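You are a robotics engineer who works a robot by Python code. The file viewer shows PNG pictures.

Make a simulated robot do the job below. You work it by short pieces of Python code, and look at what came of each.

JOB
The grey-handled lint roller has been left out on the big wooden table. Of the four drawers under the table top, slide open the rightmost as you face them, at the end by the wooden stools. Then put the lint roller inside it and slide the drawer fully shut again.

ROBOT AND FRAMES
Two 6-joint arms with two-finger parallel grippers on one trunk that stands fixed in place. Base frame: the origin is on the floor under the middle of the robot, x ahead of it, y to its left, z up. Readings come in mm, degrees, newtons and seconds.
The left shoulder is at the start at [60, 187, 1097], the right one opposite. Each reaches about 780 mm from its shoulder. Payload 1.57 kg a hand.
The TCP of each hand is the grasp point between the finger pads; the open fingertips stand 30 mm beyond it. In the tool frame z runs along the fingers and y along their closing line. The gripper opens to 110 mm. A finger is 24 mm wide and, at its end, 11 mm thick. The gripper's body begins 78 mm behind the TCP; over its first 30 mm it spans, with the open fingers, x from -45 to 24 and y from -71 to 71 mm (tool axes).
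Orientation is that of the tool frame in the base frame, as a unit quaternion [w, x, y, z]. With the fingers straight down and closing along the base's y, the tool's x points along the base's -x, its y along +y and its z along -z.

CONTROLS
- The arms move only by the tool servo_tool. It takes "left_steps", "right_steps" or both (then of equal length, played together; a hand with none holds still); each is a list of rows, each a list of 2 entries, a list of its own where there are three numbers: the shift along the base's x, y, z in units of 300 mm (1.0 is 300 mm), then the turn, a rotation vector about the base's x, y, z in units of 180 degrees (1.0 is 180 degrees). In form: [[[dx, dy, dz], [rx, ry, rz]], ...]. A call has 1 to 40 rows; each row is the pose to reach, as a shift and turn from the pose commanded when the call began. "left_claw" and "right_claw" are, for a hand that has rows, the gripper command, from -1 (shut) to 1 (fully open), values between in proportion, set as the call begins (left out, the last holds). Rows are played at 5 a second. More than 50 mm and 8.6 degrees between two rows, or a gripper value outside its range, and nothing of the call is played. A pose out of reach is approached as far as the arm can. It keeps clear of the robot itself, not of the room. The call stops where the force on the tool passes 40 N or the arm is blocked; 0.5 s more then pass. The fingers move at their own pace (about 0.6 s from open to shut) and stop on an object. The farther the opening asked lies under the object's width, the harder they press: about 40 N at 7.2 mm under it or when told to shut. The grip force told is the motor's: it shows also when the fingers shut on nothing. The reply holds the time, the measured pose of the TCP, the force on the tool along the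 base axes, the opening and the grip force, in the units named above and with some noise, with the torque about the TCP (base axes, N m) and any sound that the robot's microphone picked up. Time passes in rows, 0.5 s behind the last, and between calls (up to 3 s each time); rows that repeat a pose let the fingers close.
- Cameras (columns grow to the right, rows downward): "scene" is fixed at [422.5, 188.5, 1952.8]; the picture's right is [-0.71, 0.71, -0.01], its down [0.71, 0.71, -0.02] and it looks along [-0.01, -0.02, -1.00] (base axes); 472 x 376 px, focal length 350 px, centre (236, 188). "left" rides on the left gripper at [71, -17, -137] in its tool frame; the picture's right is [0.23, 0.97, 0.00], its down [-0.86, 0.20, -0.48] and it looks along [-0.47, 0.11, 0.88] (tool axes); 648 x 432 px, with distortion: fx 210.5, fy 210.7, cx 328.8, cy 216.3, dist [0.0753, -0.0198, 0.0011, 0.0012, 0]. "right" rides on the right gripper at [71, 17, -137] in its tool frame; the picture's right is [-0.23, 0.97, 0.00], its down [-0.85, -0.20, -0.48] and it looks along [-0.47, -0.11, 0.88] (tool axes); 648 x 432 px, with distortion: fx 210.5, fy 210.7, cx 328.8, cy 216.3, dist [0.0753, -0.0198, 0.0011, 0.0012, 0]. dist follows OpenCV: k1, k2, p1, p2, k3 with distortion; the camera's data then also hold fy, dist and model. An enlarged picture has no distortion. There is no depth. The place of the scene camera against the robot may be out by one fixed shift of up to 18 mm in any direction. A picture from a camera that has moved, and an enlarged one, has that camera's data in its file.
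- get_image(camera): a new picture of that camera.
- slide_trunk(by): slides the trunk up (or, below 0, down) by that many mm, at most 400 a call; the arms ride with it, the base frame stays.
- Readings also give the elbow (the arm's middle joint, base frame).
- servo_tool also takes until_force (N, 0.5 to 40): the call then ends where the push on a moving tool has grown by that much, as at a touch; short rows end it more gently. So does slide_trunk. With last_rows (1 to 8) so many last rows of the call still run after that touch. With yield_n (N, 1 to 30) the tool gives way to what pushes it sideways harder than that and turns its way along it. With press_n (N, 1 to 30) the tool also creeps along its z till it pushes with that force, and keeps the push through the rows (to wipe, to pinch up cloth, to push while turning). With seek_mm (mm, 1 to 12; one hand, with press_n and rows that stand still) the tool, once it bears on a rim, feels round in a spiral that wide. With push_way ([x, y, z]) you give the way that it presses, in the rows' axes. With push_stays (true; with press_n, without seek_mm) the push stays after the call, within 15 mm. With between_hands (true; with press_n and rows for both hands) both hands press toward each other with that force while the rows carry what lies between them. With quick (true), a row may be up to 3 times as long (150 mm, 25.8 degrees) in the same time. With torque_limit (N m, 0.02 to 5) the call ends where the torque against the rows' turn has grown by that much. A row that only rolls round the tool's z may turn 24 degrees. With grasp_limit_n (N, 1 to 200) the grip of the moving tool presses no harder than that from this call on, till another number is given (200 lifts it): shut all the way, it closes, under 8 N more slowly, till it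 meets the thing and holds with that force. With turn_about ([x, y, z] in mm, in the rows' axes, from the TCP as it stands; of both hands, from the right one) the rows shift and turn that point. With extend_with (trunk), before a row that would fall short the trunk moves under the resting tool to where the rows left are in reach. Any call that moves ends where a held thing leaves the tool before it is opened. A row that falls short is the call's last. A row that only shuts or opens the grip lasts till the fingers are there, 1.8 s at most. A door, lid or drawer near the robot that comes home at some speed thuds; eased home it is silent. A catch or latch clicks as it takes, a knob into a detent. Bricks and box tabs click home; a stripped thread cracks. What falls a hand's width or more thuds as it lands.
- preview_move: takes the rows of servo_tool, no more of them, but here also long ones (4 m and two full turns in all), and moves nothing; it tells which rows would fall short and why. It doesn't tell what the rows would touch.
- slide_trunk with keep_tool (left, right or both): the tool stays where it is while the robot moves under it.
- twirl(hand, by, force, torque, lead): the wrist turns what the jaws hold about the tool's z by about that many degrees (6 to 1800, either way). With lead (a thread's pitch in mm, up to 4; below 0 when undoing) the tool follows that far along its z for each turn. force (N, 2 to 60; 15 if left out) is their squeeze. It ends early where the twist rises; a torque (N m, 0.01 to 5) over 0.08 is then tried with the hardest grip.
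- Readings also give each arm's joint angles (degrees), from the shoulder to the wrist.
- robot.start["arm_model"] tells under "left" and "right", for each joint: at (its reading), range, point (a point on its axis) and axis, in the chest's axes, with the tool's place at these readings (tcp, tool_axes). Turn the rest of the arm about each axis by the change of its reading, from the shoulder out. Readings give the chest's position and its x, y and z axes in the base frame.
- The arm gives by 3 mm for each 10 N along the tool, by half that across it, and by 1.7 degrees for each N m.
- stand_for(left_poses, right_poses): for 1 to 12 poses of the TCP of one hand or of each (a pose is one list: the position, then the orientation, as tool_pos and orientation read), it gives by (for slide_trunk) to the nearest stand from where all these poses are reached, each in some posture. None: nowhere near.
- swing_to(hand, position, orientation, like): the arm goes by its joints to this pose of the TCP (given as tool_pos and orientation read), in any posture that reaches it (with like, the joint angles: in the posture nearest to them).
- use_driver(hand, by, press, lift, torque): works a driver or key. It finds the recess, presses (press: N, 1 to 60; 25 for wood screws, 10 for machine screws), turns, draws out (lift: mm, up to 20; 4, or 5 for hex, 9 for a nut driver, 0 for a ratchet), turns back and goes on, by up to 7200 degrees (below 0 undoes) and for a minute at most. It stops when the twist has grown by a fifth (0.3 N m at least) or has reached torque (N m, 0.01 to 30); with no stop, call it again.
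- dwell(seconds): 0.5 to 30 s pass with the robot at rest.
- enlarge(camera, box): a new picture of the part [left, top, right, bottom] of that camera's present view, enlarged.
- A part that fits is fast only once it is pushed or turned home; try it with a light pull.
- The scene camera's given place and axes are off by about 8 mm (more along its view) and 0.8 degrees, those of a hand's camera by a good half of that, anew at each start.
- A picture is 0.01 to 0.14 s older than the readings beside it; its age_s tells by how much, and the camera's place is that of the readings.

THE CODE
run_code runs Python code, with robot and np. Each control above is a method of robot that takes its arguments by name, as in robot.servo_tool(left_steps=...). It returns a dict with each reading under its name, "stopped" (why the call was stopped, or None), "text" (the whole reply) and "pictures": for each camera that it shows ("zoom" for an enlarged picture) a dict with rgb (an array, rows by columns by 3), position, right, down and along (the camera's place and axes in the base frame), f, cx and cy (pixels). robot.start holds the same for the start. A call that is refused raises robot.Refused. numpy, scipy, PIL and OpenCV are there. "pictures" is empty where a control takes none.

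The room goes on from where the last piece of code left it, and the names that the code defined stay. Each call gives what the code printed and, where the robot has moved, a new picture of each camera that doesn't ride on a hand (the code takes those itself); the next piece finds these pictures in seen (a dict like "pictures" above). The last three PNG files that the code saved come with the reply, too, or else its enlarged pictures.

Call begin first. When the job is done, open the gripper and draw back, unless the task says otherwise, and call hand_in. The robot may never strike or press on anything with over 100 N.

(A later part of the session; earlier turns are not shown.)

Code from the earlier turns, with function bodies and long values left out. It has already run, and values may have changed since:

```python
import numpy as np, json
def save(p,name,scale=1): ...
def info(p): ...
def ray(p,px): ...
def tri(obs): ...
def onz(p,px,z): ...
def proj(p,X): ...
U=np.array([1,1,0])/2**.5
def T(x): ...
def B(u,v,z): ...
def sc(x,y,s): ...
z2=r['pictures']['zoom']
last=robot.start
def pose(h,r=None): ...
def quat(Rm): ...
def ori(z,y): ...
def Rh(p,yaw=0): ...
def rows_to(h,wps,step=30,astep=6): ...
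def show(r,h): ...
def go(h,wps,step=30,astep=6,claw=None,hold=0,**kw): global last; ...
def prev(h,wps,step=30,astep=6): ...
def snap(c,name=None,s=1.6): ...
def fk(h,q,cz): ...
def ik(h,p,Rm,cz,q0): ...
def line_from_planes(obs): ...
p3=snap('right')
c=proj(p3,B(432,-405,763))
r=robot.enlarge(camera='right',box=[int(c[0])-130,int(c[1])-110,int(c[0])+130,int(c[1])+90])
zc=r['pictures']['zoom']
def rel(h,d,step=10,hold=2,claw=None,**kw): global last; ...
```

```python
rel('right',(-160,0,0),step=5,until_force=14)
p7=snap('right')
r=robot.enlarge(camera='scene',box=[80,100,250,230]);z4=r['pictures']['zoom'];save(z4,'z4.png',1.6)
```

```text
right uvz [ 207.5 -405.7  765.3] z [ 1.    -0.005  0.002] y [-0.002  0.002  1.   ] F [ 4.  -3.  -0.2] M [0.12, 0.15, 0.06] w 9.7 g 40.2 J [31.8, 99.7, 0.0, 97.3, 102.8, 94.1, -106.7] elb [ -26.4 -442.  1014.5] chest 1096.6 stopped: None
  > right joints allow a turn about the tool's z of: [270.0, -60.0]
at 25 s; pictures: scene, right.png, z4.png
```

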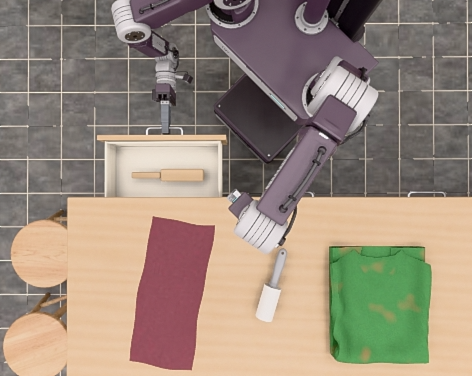

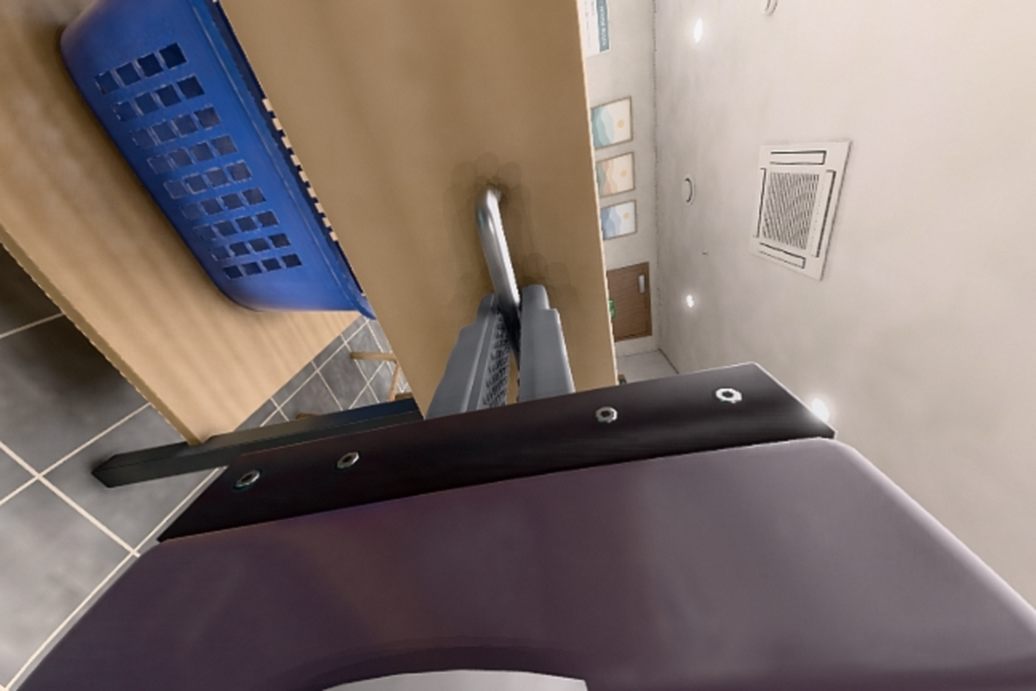

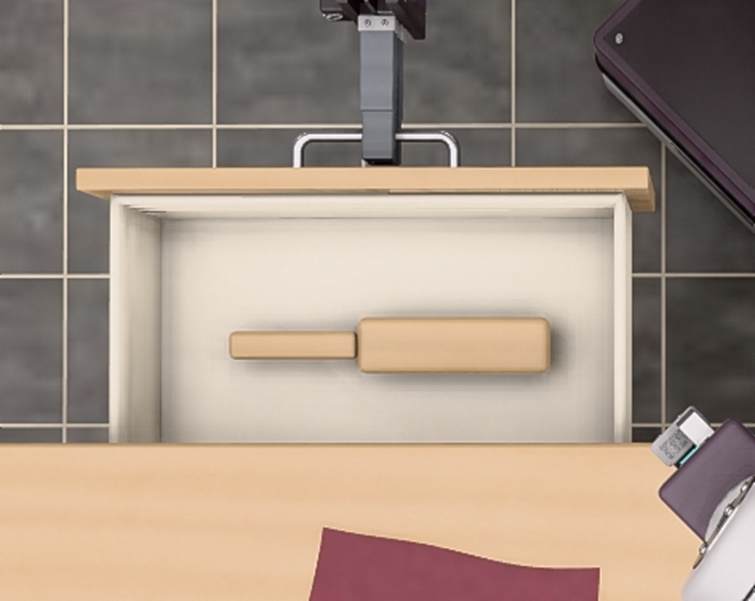

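```python
p,Rm=pose('right')
prev('right',[(p-110*U,None)],step=10)
rel('right',(-100,0,0),step=4,until_force=10)
r=robot.enlarge(camera='scene',box=[70,80,250,230]);z4=r['pictures']['zoom'];save(z4,'z4.png',1.6)
```

```text
every row is in reach
right uvz [ 154.5 -405.   766.1] z [ 1.    -0.005  0.002] y [-0.002  0.002  1.   ] F [ 1.2 -1.6 -0.2] M [0.05, 0.09, 0.04] w 9.7 g 40.0 J [44.8, 99.9, 0.0, 98.4, 90.3, 90.3, -108.4] elb [ -89.4 -451.4 1015.5] chest 1096.6 stopped: stopped in row 16 (right hand): the force on the tool changed by as much as was asked; the commanded pose now lies on the row's line, as far along as the tool got
  > right joints allow a turn about the tool's z of: [280.0, -60.0]
  > stopped in row 16 (right hand): the force on the tool changed by as much as was asked; the commanded pose now lies on the row's line, as far along as the tool got
at 29 s; pictures: scene, z4.png
```

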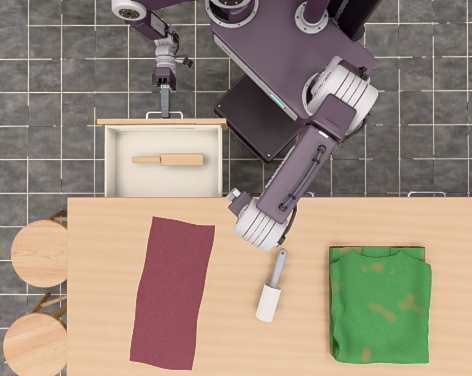

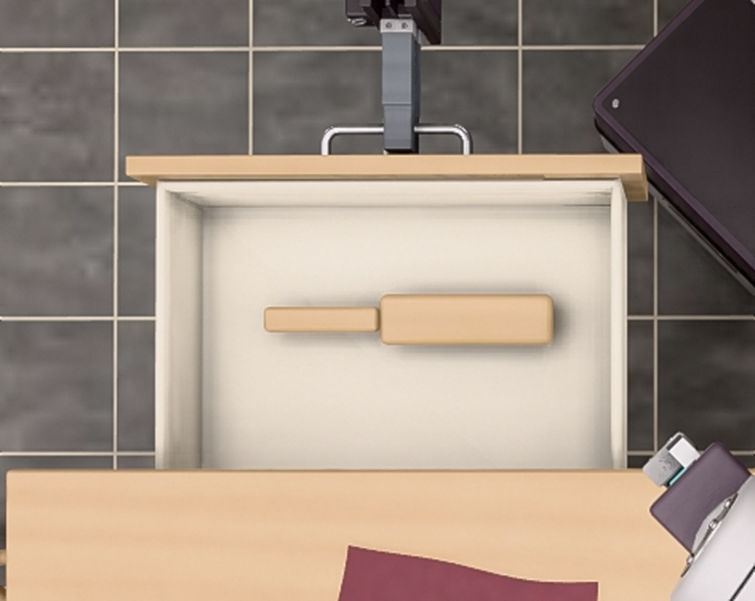

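```python
open_pose=pose('right')
rel('right',(0,0,0),claw=-0.1,hold=4)
rel('right',(-50,0,0),step=10)
prev('left',[(B(400,-300,1050),Rh(90)),(B(340,-420,960),Rh(90))])
q=last['left_joint angles']
for P,Rm in [(B(400,-300,1050),Rh(90)),(B(340,-420,960),Rh(90)),(B(360,-400,735),Rh(90)),(B(385,-400,735),Rh(70)),(B(690,-55,880),Rh(90,76))]:
    q,e=ik('left',P,Rm,1097,q);pts=fk('left',q,1097)[2];print(np.round(q),round(e,1),'elbow',T(pts[3]),'wrist',T(pts[5]))
```

```text
right uvz [ 152.7 -405.7  765. ] z [ 1.    -0.003  0.003] y [-0.003  0.     1.   ] F [1.8 0.3 0.8] M [0.0, 0.01, 0.03] w 49.4 g 0.0 J [45.1, 100.0, 0.0, 98.2, 90.0, 90.1, -108.3] elb [ -92.5 -449.  1013.3] chest 1095.9 stopped: None
  > right joints allow a turn about the tool's z of: [280.0, -60.0]
right uvz [ 101.3 -405.3  764.5] z [ 1.    -0.006  0.002] y [-0.002  0.001  1.   ] F [ 0.2  0.4 -0.1] M [-0.02, 0.02, -0.01] w 49.4 g 0.2 J [57.6, 99.7, 0.0, 97.3, 78.1, 86.5, -106.7] elb [-150.  -442.4 1016.9] chest 1095.9 stopped: None
  > right joints allow a turn about the tool's z of: [280.0, -60.0]
every row is in reach
[-15.  37.   0.  64.   0.  79. -30.] 0.0 elbow [ 273.1  -80.9 1306.9] wrist [ 400. -300. 1293.]
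[-27.  72.   0.  14.   0.  93. -18.] 4.0 elbow [ 261.6 -178.6 1153.2] wrist [ 338.4 -415.2 1202.4]
[-24.  90.   0.  28.   0.  62. -21.] 0.0 elbow [ 275.7 -177.6 1065.8] wrist [ 360.  -400.1  978. ]
[-30.  85.   0.  44. -26.  50.   2.] 0.0 elbow [ 246.8 -188.6 1092. ] wrist [ 301.9 -400.1  963.3]
[29. 73.  0. 30. -0. 77.  2.] 0.0 elbow [ 447.1   13.2 1147.6] wrist [ 690.1  -55.  1123. ]
at 32 s; pictures: scene
```

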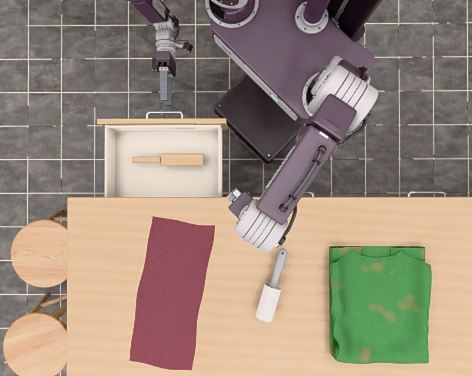

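```python
go('left',[(B(430,-280,1000),Rh(90))],step=20,astep=4,hold=1)
d1=snap('left','d1.png')
go('left',[(B(290,-330,930),Rh(90))],step=15,astep=4,hold=1)
d2=snap('left','d2.png')
```

```text
left uvz [ 428.4 -277.4 1001.4] z [-0.004  0.    -1.   ] y [ 1.    -0.003 -0.004] F [ 0.4  0.7 -0.5] M [0.01, -0.01, -0.01] w 109.8 g 0.0 J [-10.1, 37.1, 0.0, 74.1, 0.2, 68.7, -35.0] elb [ 288.1  -73.5 1304.9] chest 1097.2 stopped: None
  > left joints allow a turn about the tool's z of: [130.0, -200.0]
left uvz [ 291.5 -330.5  929.5] z [-0.001  0.002 -1.   ] y [ 1.     0.008 -0.001] F [ 0.7  0.4 -0.1] M [0.03, 0.03, 0.01] w 109.8 g 0.0 J [-29.4, 40.5, 0.0, 85.0, 0.0, 54.4, -15.1] elb [ 232.5 -111.2 1292.7] chest 1097.2 stopped: None
  > left joints allow a turn about the tool's z of: [150.0, -180.0]
at 38 s; pictures: scene, d1.png, d2.png
```

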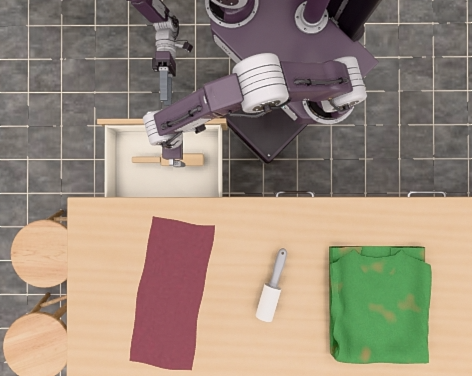

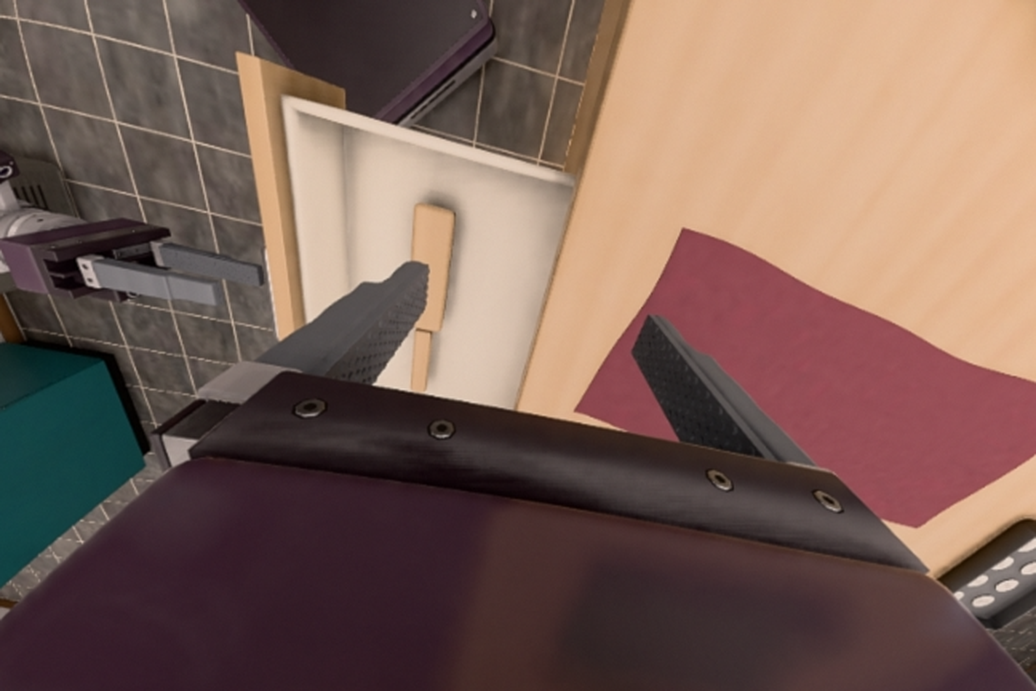

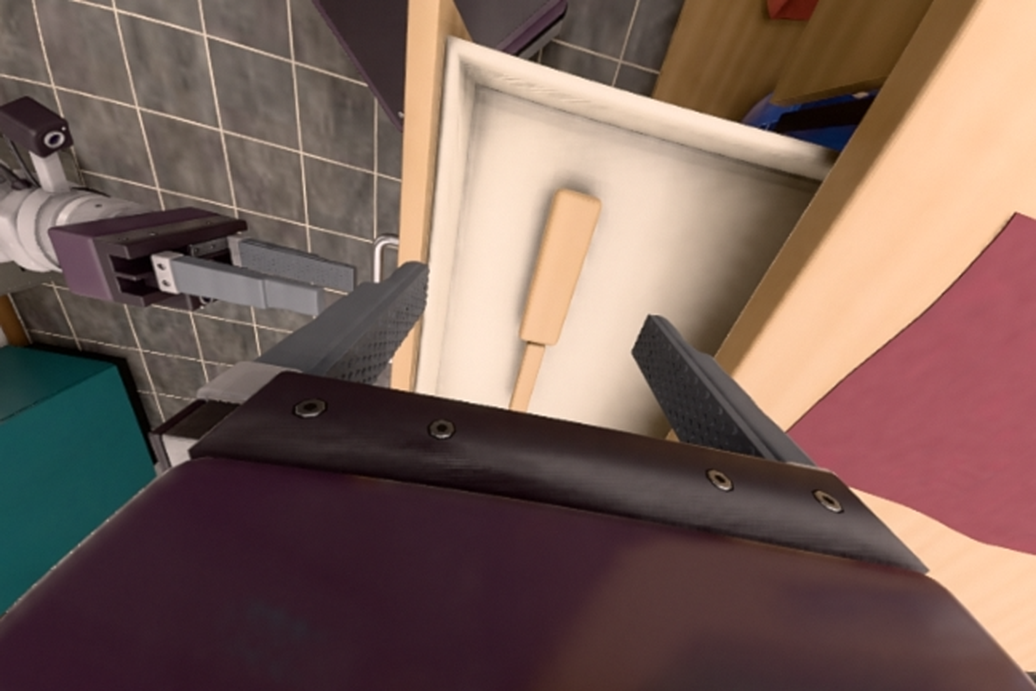

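```python
def t2(name,*obs):
    x,e=tri(obs);print(name,T(x),e);return x
S=lambda x,y:sc(x,y,1.6)
t2('brush far-left corner',(d1,S(453,211)),(d2,S(599,200)))
t2('brush near-left corner',(d1,S(416,204)),(d2,S(557,188)))
t2('brush neck far',(d1,S(440,331)),(d2,S(555,346)))
t2('cloth corner',(d1,S(684,228)),(d2,S(1016,212)))
t2('box top corner',(d1,S(282,96)),(d2,S(448,36)))
t2('floor corner',(d1,S(345,127)),(d2,S(477,86)))
print('table edge',line_from_planes([(d1,S(630,0),S(518,410)),(d2,S(975,0),S(727,368))]))
for n,px in dict(floorFL=(203,208),floorFR=(610,206),floorB=(203,465),brush1=(381,295),brush2=(553,345),brush3=(265,319)).items():
    print(n,T(onz(z4,S(*px),705 if 'floor' in n else 735)))
go('left',[(B(450,-200,1020),Rh(90,30)),(B(660,-50,1020),Rh(90,76))],step=20,astep=4,hold=1)
r1=snap('left','r1.png')
```

```text
brush far-left corner [ 343.6 -272.9  737.6] [0.9, 0.9]
brush near-left corner [ 304.7 -273.4  741.9] [0.5, 0.5]
brush neck far [ 345.3 -420.9  743.1] [1.1, 1.1]
cloth corner [ 542.7 -224.5  856.7] [0.2, 0.2]
box top corner [ 215.2 -210.8  801.1] [0.1, 0.1]
floor corner [ 224.3 -221.2  720.2] [2.0, 2.0]
table edge (array([ 457.5, -410. ,  839.2]), array([-0.015 ,  0.9984,  0.0546]), array([ 0., -0.]))
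floorFL [ 207.6 -605.4  705. ]
floorFR [ 206.4 -241.3  705. ]
floorB [ 437.3 -603.9  705. ]
brush1 [ 289.2 -438.9  735. ]
brush2 [ 332.9 -288.9  735. ]
brush3 [ 310. -540.  735.]
left uvz [ 660.5  -50.1 1019.2] z [ 0.003  0.001 -1.   ] y [0.244 0.97  0.001] F [0.2 0.1 0. ] M [0.01, 0.02, 0.01] w 109.8 g 0.0 J [29.0, 53.9, 0.0, 37.9, 0.0, 88.0, 1.8] elb [ 414.6   23.4 1238.9] chest 1096.2 stopped: None
  > left joints allow a turn about the tool's z of: [170.0, -170.0]
at 44 s; pictures: scene, r1.png
```

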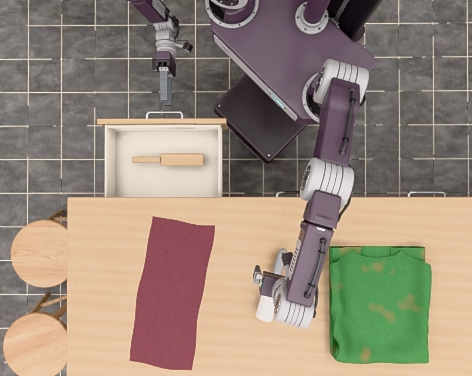

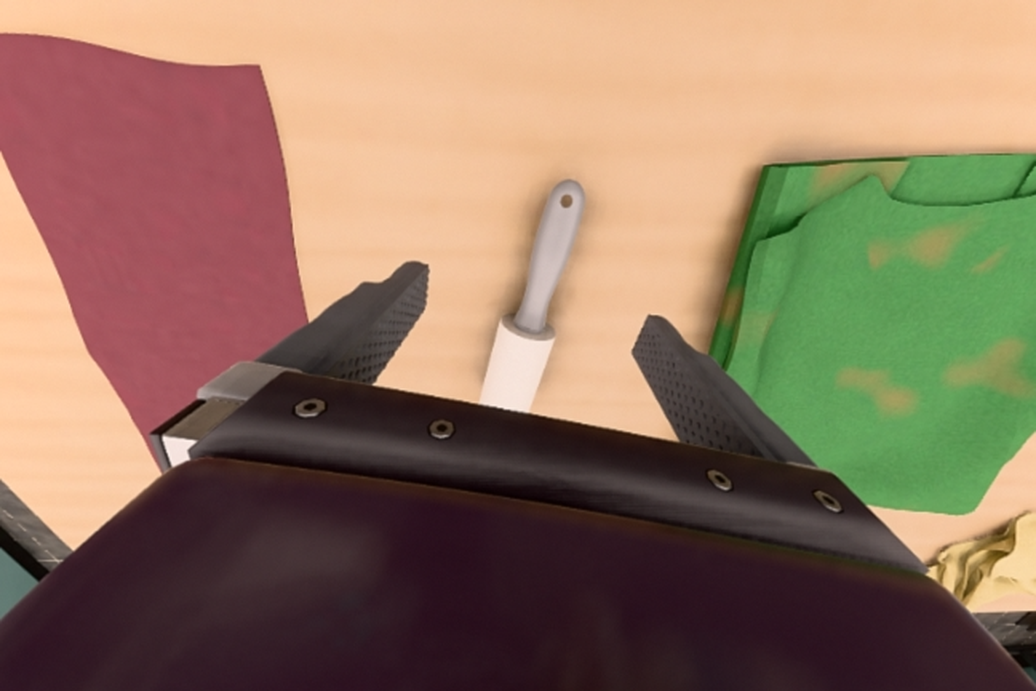

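```python
def zoomat(c,X,pic,hw=90,hh=70,name='z.png'):
    q=proj(pic,X);b=[int(max(0,q[0]-hw)),int(max(0,q[1]-hh)),int(min(648,q[0]+hw)),int(min(432,q[1]+hh))]
    z=robot.enlarge(camera=c,box=b)['pictures']['zoom'];save(z,name,1.6);return z
e1=zoomat('left',B(690,-55,870),r1,130,90,'e1.png')
p,Rm=pose('left')
for y in (-55,55):
    for x in (-12,12): print(x,y,proj(e1,p+Rm.apply([x,y,30]))*1.6)
print(Rm.inv().apply(np.array(r1['position'])-p))
go('left',[(B(700,-110,950),Rh(90,76))],step=15,astep=4,hold=2)
r2=snap('left','r2.png')
e2=zoomat('left',B(700,-55,870),r2,150,120,'e2.png')
```

```text
-12 -55 [277.02618155 401.30861926]
12 -55 [286.49520862 297.47671479]
-12 55 [749.10571358 498.40401839]
12 55 [786.58749628 407.09868684]
[  72.34299648  -16.37838337 -138.40137073]
left uvz [675.5 -76.3 988.3] z [ 0.007  0.005 -1.   ] y [0.244 0.97  0.007] F [ 0.4 -0.2  0.2] M [-0.02, 0.01, 0.0] w 109.8 g 0.0 J [26.7, 70.5, 0.0, 10.8, -0.3, 98.4, 4.1] elb [ 441.2    2.2 1164.1] chest 1097.1 stopped: None
  > left hand out of reach, approached as far as the arm can: row 4 (row 4: the arm is stretched; short by 15.0 mm and 0.0 degrees)
  > left joints allow a turn about the tool's z of: [170.0, -160.0]
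at 45 s; pictures: scene, e1.png, r2.png, e2.png
```

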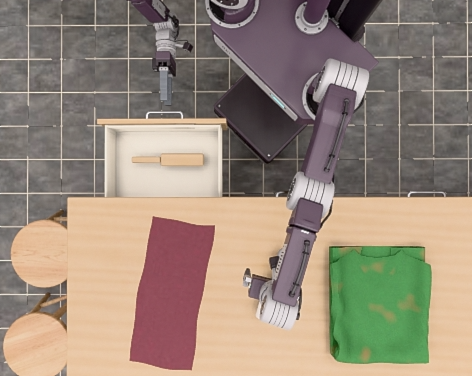

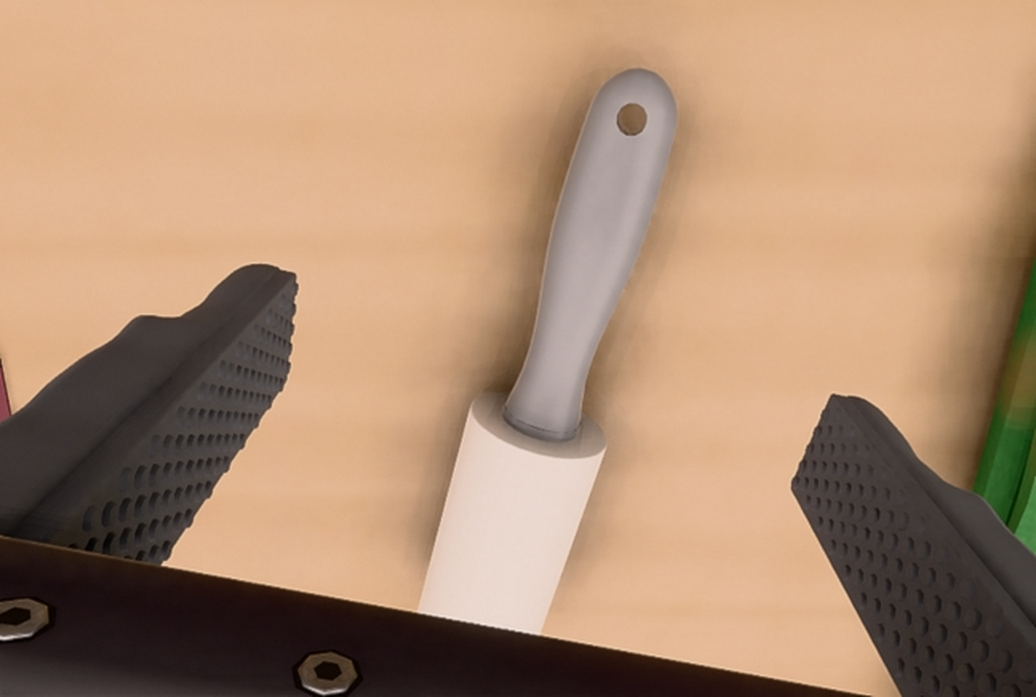

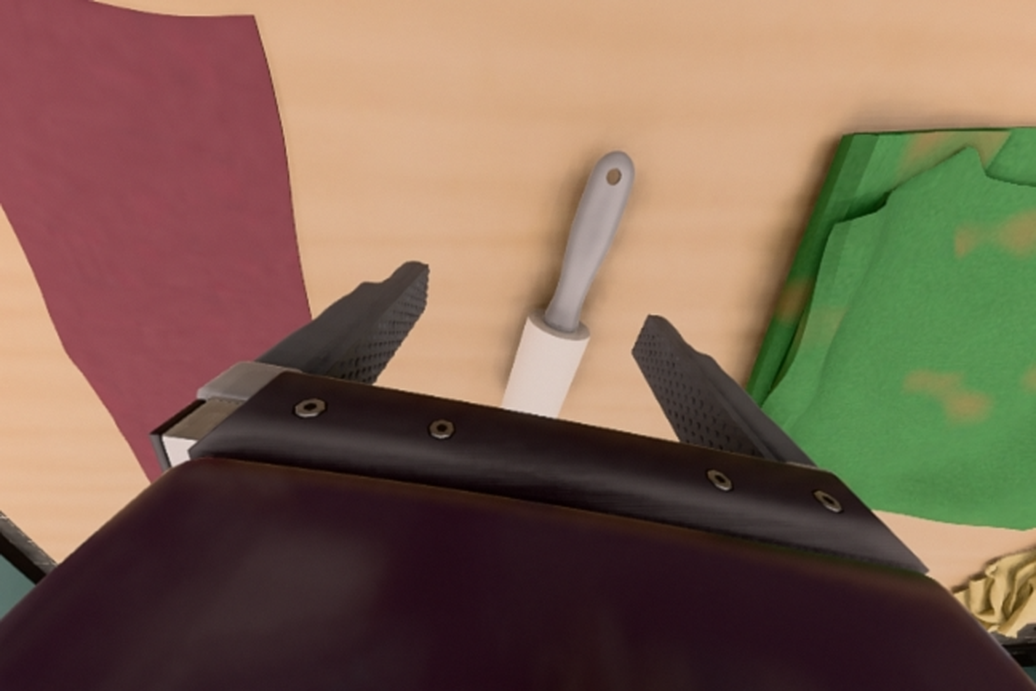

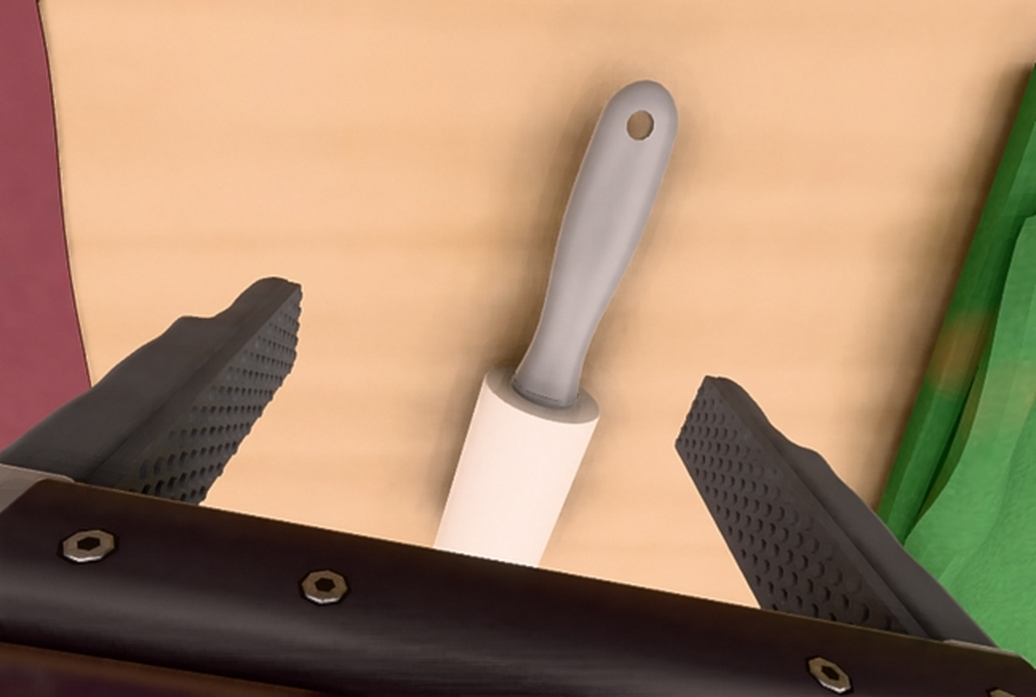

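```python
go('left',[(B(650,-60,990),Rh(90,76))],step=15,hold=1)
last=robot.slide_trunk(by=-120,keep_tool='both');show(last,'left');show(last,'right')
go('left',[(B(700,-110,950),Rh(90,76))],step=15,astep=4,hold=2)
r3=snap('left','r3.png')
e3=zoomat('left',B(700,-55,870),r3,150,130,'e3.png')
go('left',[(B(690,-10,950),Rh(90,76))],step=15,astep=4,hold=2)
r4=snap('left','r4.png')
e4=zoomat('left',B(700,-55,870),r4,150,130,'e4.png')
```

```text
left uvz [648.7 -57.8 990.6] z [-0.    -0.004 -1.   ] y [ 0.24   0.971 -0.004] F [0.8 0.1 0.3] M [-0.02, 0.0, 0.0] w 109.8 g 0.1 J [27.8, 50.8, 0.0, 50.4, 0.4, 78.7, 3.3] elb [ 406.7   18.9 1250. ] chest 1096.4 stopped: None
  > left joints allow a turn about the tool's z of: [170.0, -170.0]
left uvz [648.8 -57.8 991.1] z [-0.003 -0.005 -1.   ] y [ 0.238  0.971 -0.006] F [-1.  -0.1 -0.4] M [0.01, 0.01, 0.01] w 109.8 g 0.1 J [27.9, 54.4, 0.0, 27.4, 0.3, 98.1, 3.5] elb [ 417.4   15.1 1169.2] chest 1026.1 stopped: None
  > left hand out of reach, approached as far as the arm can: row 1
right uvz [ 102.1 -404.9  766.3] z [ 1.    -0.004  0.001] y [-0.001  0.003  1.   ] F [ 0.6 -0.9 -0.2] M [-0.01, 0.01, 0.0] w 49.4 g 0.0 J [57.7, 85.9, 0.0, 113.7, 78.2, 85.9, -109.3] elb [-155.4 -455.3 1009.6] chest 1026.1 stopped: None
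  > left hand out of reach, approached as far as the arm can: row 1
left uvz [654.3 -63.3 986.4] z [-0.003 -0.005 -1.   ] y [ 0.238  0.971 -0.006] F [-0.4  0.5 -0.7] M [0.0, 0.0, 0.0] w 109.8 g 0.0 J [27.5, 61.5, 0.0, 13.2, 0.3, 105.2, 3.9] elb [ 430.8    9.5 1132.3] chest 1025.4 stopped: None
  > left hand out of reach, approached as far as the arm can: row 1 (row 1: the arm is stretched; short by 7.0 mm and 0.0 degrees)
  > left joints allow a turn about the tool's z of: [170.0, -160.0]
left uvz [670.1 -35.4 967.5] z [ 0.007  0.001 -1.   ] y [0.244 0.97  0.002] F [0.4 0.1 0.4] M [0.0, -0.02, 0.0] w 109.8 g 0.0 J [30.8, 64.3, 0.0, 11.8, -0.1, 103.4, 0.1] elb [ 437.6   21.9 1119.5] chest 1025.3 stopped: None
  > left hand out of reach, approached as far as the arm can: row 3 (row 3: the arm is stretched; short by 8.0 mm and 0.0 degrees)
  > left joints allow a turn about the tool's z of: [170.0, -170.0]
at 50 s; pictures: scene, e3.png, r4.png, e4.png
```

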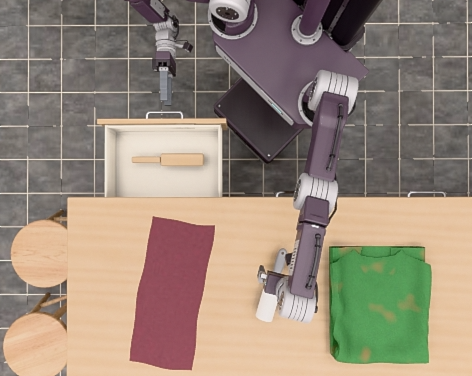

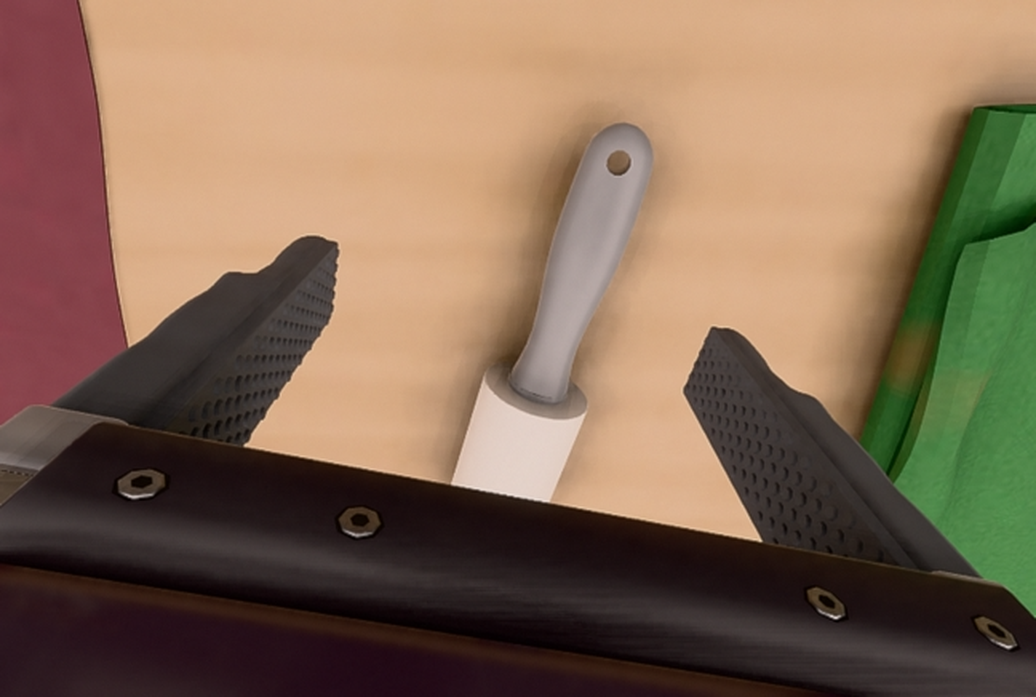

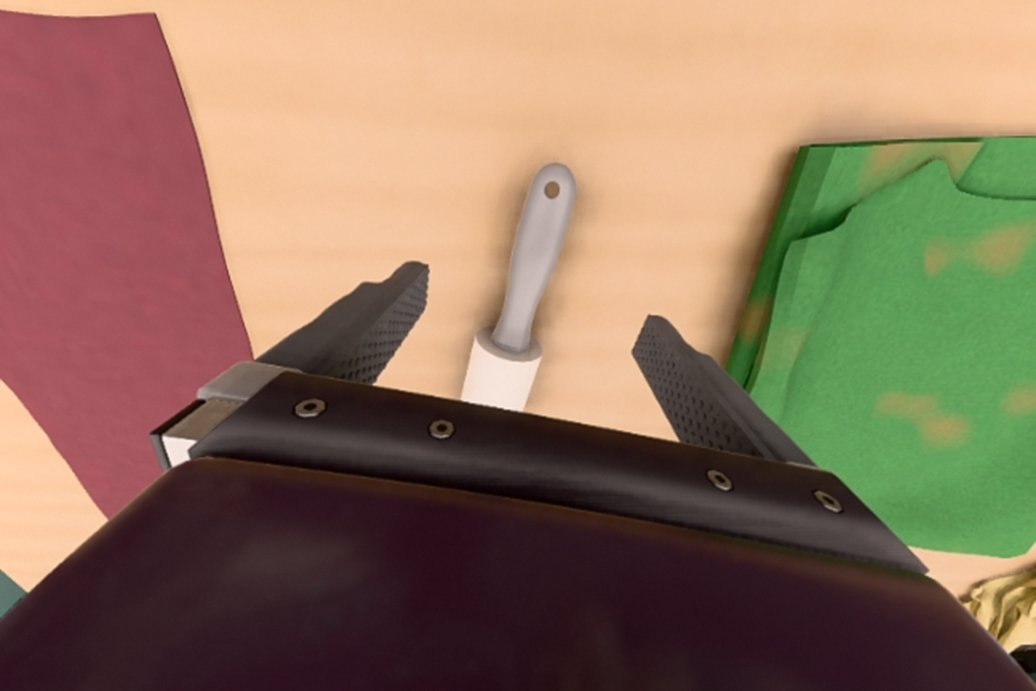

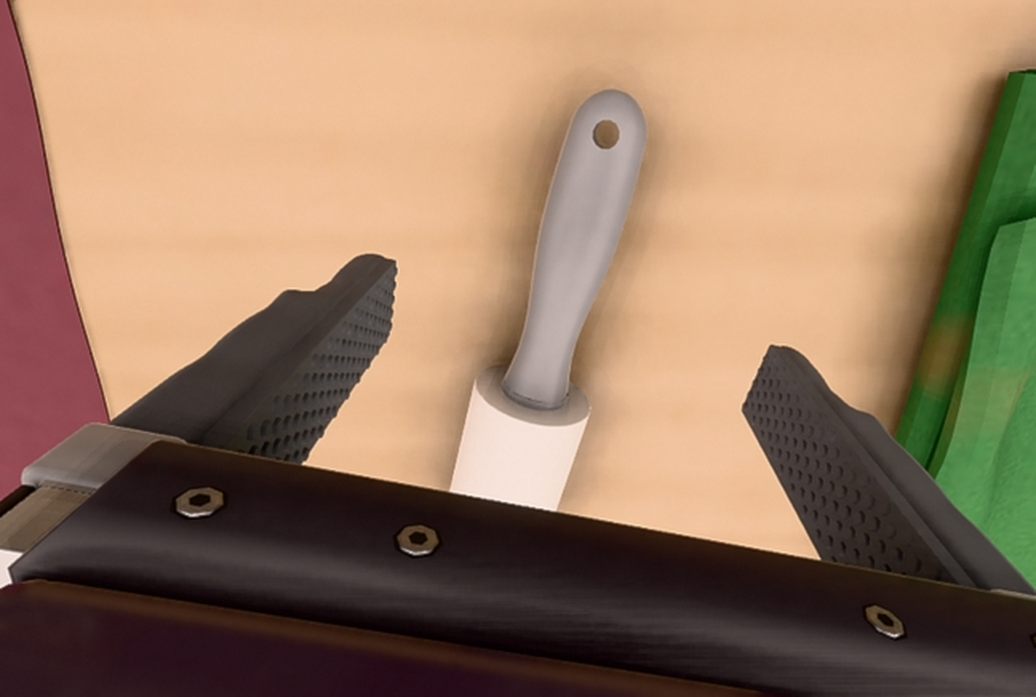

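```python
last=robot.slide_trunk(by=90,keep_tool='both');show(last,'left');show(last,'right')
go('left',[(B(660,-125,940),Rh(90,76))],step=15,astep=4,hold=2)
r5=snap('left','r5.png')
e5=zoomat('left',B(700,-55,870),r5,150,130,'e5.png')
t2('hole',(e1,S(632,119)),(e2,S(640,125)),(e3,S(619,162)),(e4,S(606,134)))
t2('neck top',(e1,S(541,432)),(e2,S(544,402)),(e3,S(538,397)),(e4,S(535,403)))
t2('cloth',(r1,S(260,65)),(r2,S(254,15)),(r4,S(155,13)),(d1,S(684,228)),(d2,S(1016,212)))
```

```text
left uvz [671.7 -35.7 967.9] z [ 0.007  0.001 -1.   ] y [0.244 0.97  0.002] F [-0.5 -0.5  0.3] M [0.0, 0.01, 0.04] w 109.8 g 0.0 J [30.8, 69.9, 0.0, 2.4, -0.1, 107.3, 0.1] elb [ 445.2   20.2 1102.8] chest 1036.8 stopped: None
  > left hand out of reach, approached as far as the arm can: row 1
right uvz [ 102.3 -404.7  765.6] z [ 1.    -0.003  0.003] y [-0.003  0.     1.   ] F [ 1.2  0.1 -0.5] M [0.02, -0.02, 0.02] w 49.4 g 0.1 J [57.7, 88.1, 0.0, 111.4, 78.2, 86.0, -109.1] elb [-153.7 -456.6 1012.7] chest 1036.8 stopped: None
  > left hand out of reach, approached as far as the arm can: row 1
left uvz [661.7 -92.3 950.9] z [-0.001  0.003 -1.   ] y [0.243 0.97  0.002] F [-0.1 -0.3  0.2] M [0.01, -0.01, -0.02] w 109.8 g 0.1 J [24.5, 66.5, 0.0, 15.3, 0.0, 98.2, 6.4] elb [ 436.1   -5.1 1121.6] chest 1040.8 stopped: None
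  > left hand out of reach, approached as far as the arm can: row 5 (row 5: the arm is stretched; short by 7.0 mm and 0.0 degrees)
  > left joints allow a turn about the tool's z of: [170.0, -160.0]
hole [612.8 -19.1 888.8] [0.4, 0.5, 0.8, 0.6]
neck top [717.5 -48.  887.1] [0.8, 0.4, 0.6, 1.0]
cloth [ 534.5 -223.1  863.8] [2.4, 1.2, 2.0, 4.4, 2.7]
at 52 s; pictures: scene, r5.png, e5.png
```

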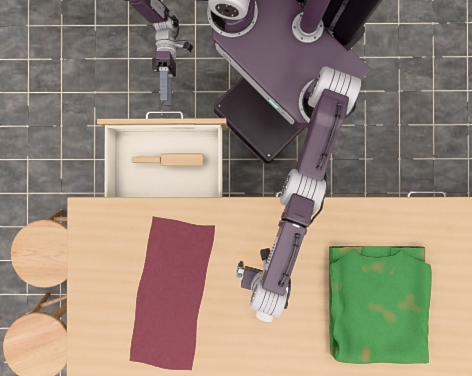

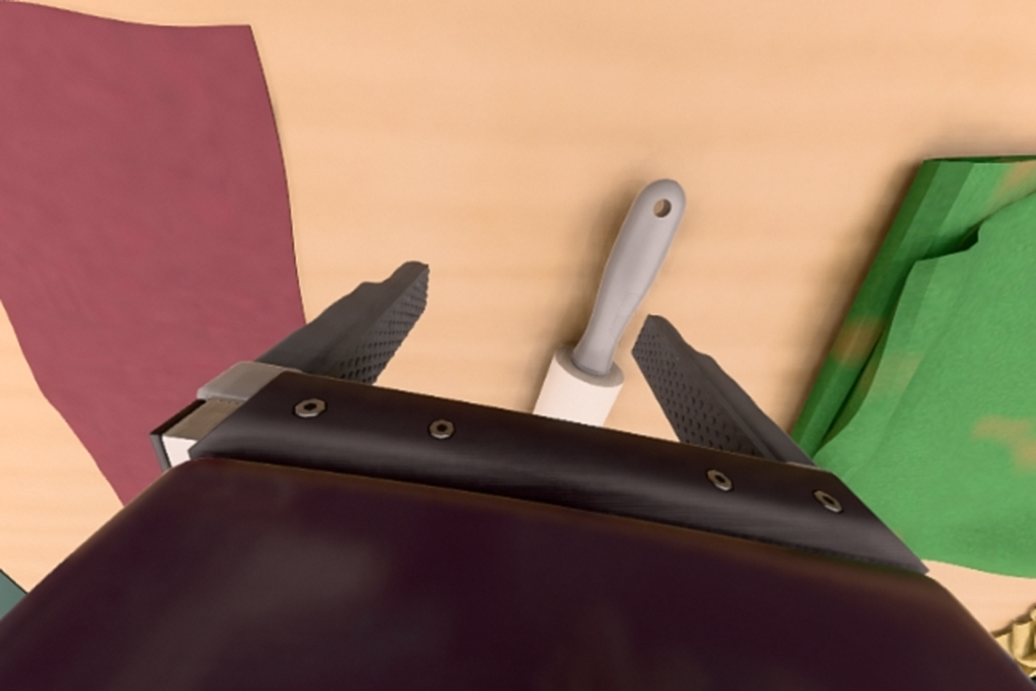

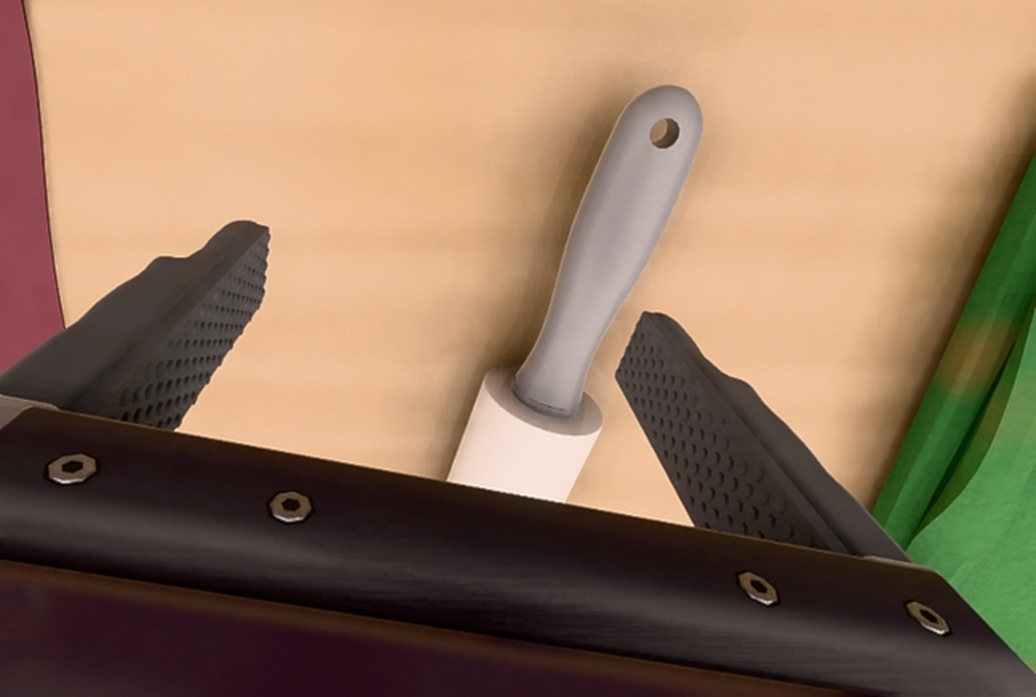

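```python
t2('hole',(e1,S(632,119)),(e2,S(640,125)),(e3,S(619,162)),(e4,S(606,134)),(e5,S(665,133)))
t2('neck top',(e1,S(541,432)),(e2,S(544,402)),(e3,S(538,397)),(e4,S(535,403)),(e5,S(549,408)))
for n,px in dict(hole=(264,68),end=(267,51),neck=(228,195),rl=(197,184),rr=(259,207),el=(163,301),er=(224,324)).items(): print(n,T(onz(z2,px,875)))
go('left',[(B(610,-45,960),Rh(90,75))],step=15,hold=1)
last=robot.slide_trunk(by=1115-last['chest position'][2],keep_tool='both');show(last,'left');show(last,'right')
prev('left',[(B(694,-48,945),Rh(90,75)),(B(694,-48,880),Rh(90,75))],step=10)
```

```text
hole [613.1 -19.  887.8] [0.5, 0.5, 0.9, 0.4, 0.8]
neck top [717.6 -48.  887.2] [0.9, 0.3, 0.7, 0.9, 0.5]
hole [611.8 -32.7 875. ]
end [598.  -30.2 875. ]
neck [714.8 -62.2 875. ]
rl [706.  -87.4 875. ]
rr [724.5 -37.  875. ]
el [ 800.7 -115.1  875. ]
er [819.1 -65.6 875. ]
left uvz [610.  -45.9 957.4] z [ 0.005 -0.003 -1.   ] y [ 0.257  0.967 -0.002] F [-0.6 -0.3 -0.1] M [0.03, -0.02, -0.01] w 109.8 g 0.1 J [27.8, 38.4, 0.0, 69.1, 0.1, 72.2, 2.2] elb [ 368.7   28.1 1246.9] chest 1042.4 stopped: None
  > left joints allow a turn about the tool's z of: [170.0, -170.0]
left uvz [608.4 -45.7 958.6] z [ 0.003 -0.002 -1.   ] y [ 0.257  0.967 -0.001] F [ 1.1 -0.4 -0.4] M [-0.01, -0.01, 0.01] w 109.8 g 0.0 J [27.8, 42.9, 0.0, 76.5, 0.0, 60.5, 2.3] elb [ 380.8   24.9 1297.9] chest 1109.5 stopped: None
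right uvz [ 103.  -406.4  766.6] z [ 1.    -0.003  0.003] y [-0.003  0.     1.   ] F [ 1.   0.1 -0.5] M [0.0, 0.02, -0.04] w 49.4 g 0.0 J [57.5, 102.3, 0.0, 93.7, 78.1, 86.7, -105.8] elb [-153.7 -438.3 1016.2] chest 1109.5 stopped: None
every row is in reach
at 55 s; pictures: scene
```

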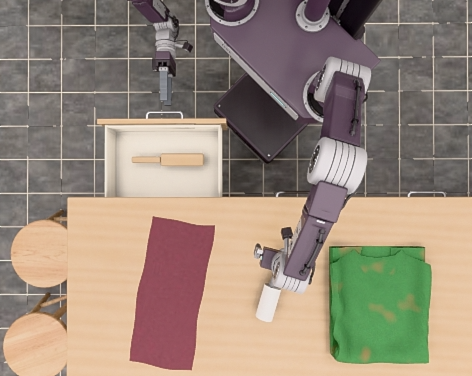

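```python
Rg=Rh(90,74.5)
go('left',[(B(692,-47,950),Rg),(B(692,-47,922),Rg)],step=10,hold=2,claw=0.05,until_force=6)
g1=snap('left','g1.png')
f1=zoomat('left',B(690,-45,880),g1,130,110,'f1.png')
```

```text
left uvz [694.2 -47.  922.1] z [ 0.  0. -1.] y [0.265 0.964 0.   ] F [-0.4  0.3  1.4] M [-0.02, -0.01, -0.01] w 58.3 g 0.0 J [30.3, 72.4, 0.0, 25.4, -0.1, 82.2, -0.7] elb [ 450.6   20.7 1168.5] chest 1112.1 stopped: None
  > left joints allow a turn about the tool's z of: [170.0, -170.0]
at 60 s; pictures: scene, g1.png, f1.png
```

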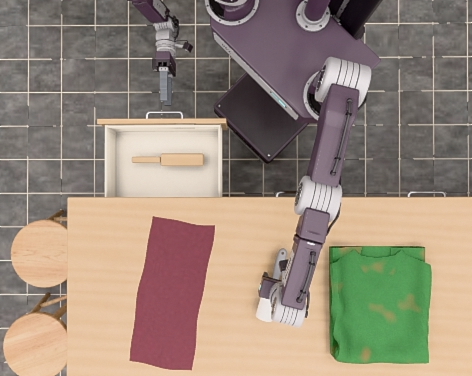

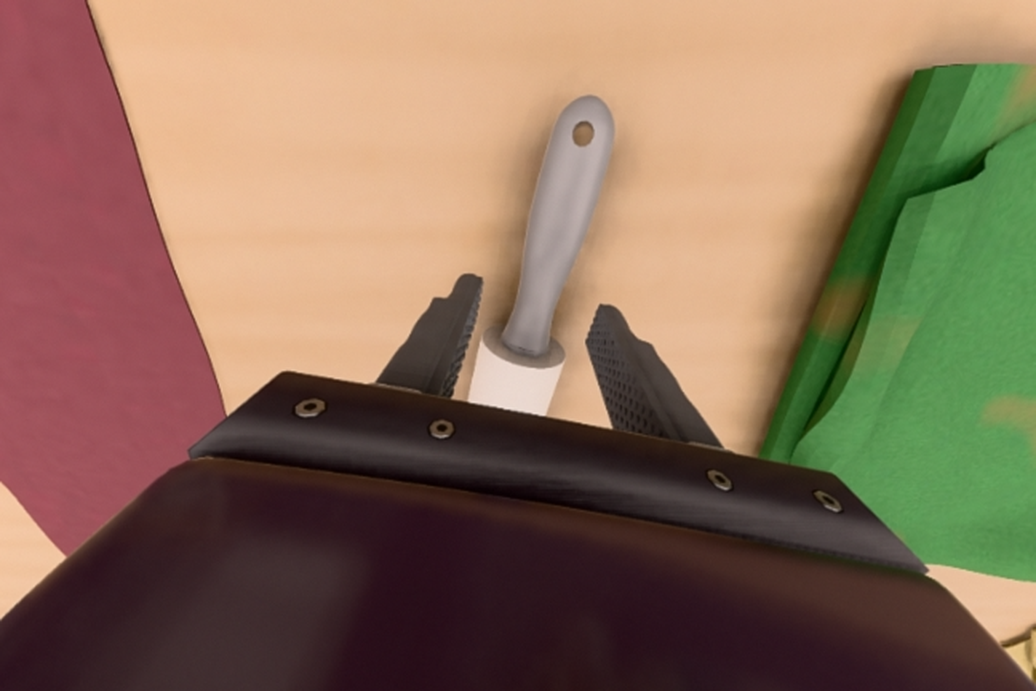

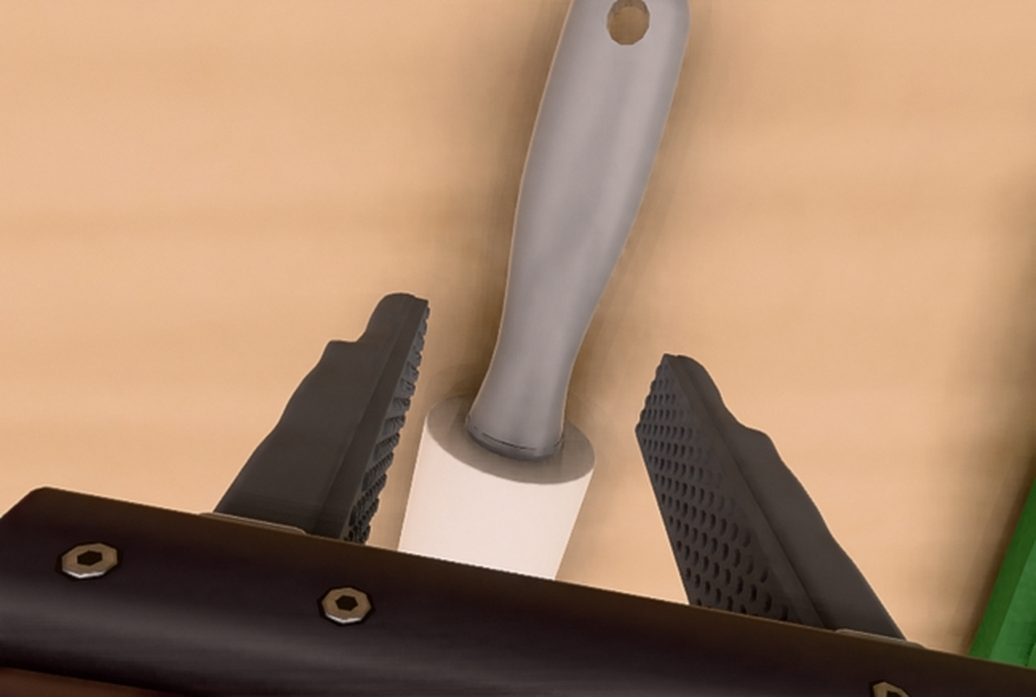

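```python
go('left',[(B(690,-46,900),Rg)],step=5,hold=1,until_force=4)
if last['stopped'] is None:
    rel('left',(0,0,-26),step=1.5,hold=1,until_force=3)
touch=pose('left')[0]
if last['stopped'] is not None: rel('left',(0,0,6),step=3)
g2=snap('left','g2.png')
f2=zoomat('left',B(690,-45,880),g2,130,110,'f2.png')
```

```text
left uvz [689.9 -45.4 899.7] z [ 0.  0. -1.] y [0.265 0.964 0.   ] F [-0.2 -0.8 -0.2] M [-0.01, 0.03, -0.03] w 58.3 g 0.0 J [30.3, 70.3, 0.0, 34.8, -0.1, 74.9, -0.7] elb [ 446.    19.9 1179.9] chest 1112.1 stopped: None
  > left joints allow a turn about the tool's z of: [170.0, -170.0]
left uvz [688.9 -46.7 880.5] z [-0.001  0.003 -1.   ] y [0.274 0.962 0.002] F [-0.1  0.7 -0.8] M [0.04, 0.03, 0.03] w 58.3 g 0.0 J [30.3, 71.9, 0.0, 36.0, -0.1, 72.1, -1.2] elb [ 450.3   20.6 1167.5] chest 1112.0 stopped: stopped in row 17 (left hand): the force on the tool changed by as much as was asked; the commanded pose now lies on the row's line, as far along as the tool got
  > left joints allow a turn about the tool's z of: [170.0, -170.0]
  > stopped in row 17 (left hand): the force on the tool changed by as much as was asked; the commanded pose now lies on the row's line, as far along as the tool got
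left uvz [688.9 -45.9 886. ] z [-0.001  0.003 -1.   ] y [0.274 0.962 0.002] F [ 0.2 -0.5  0.1] M [0.04, -0.01, -0.04] w 58.3 g 0.1 J [30.2, 71.5, 0.0, 35.6, -0.1, 72.9, -1.1] elb [ 445.8   17.1 1172.9] chest 1112.1 stopped: None
  > left joints allow a turn about the tool's z of: [170.0, -170.0]
at 67 s; pictures: scene, g2.png, f2.png
```

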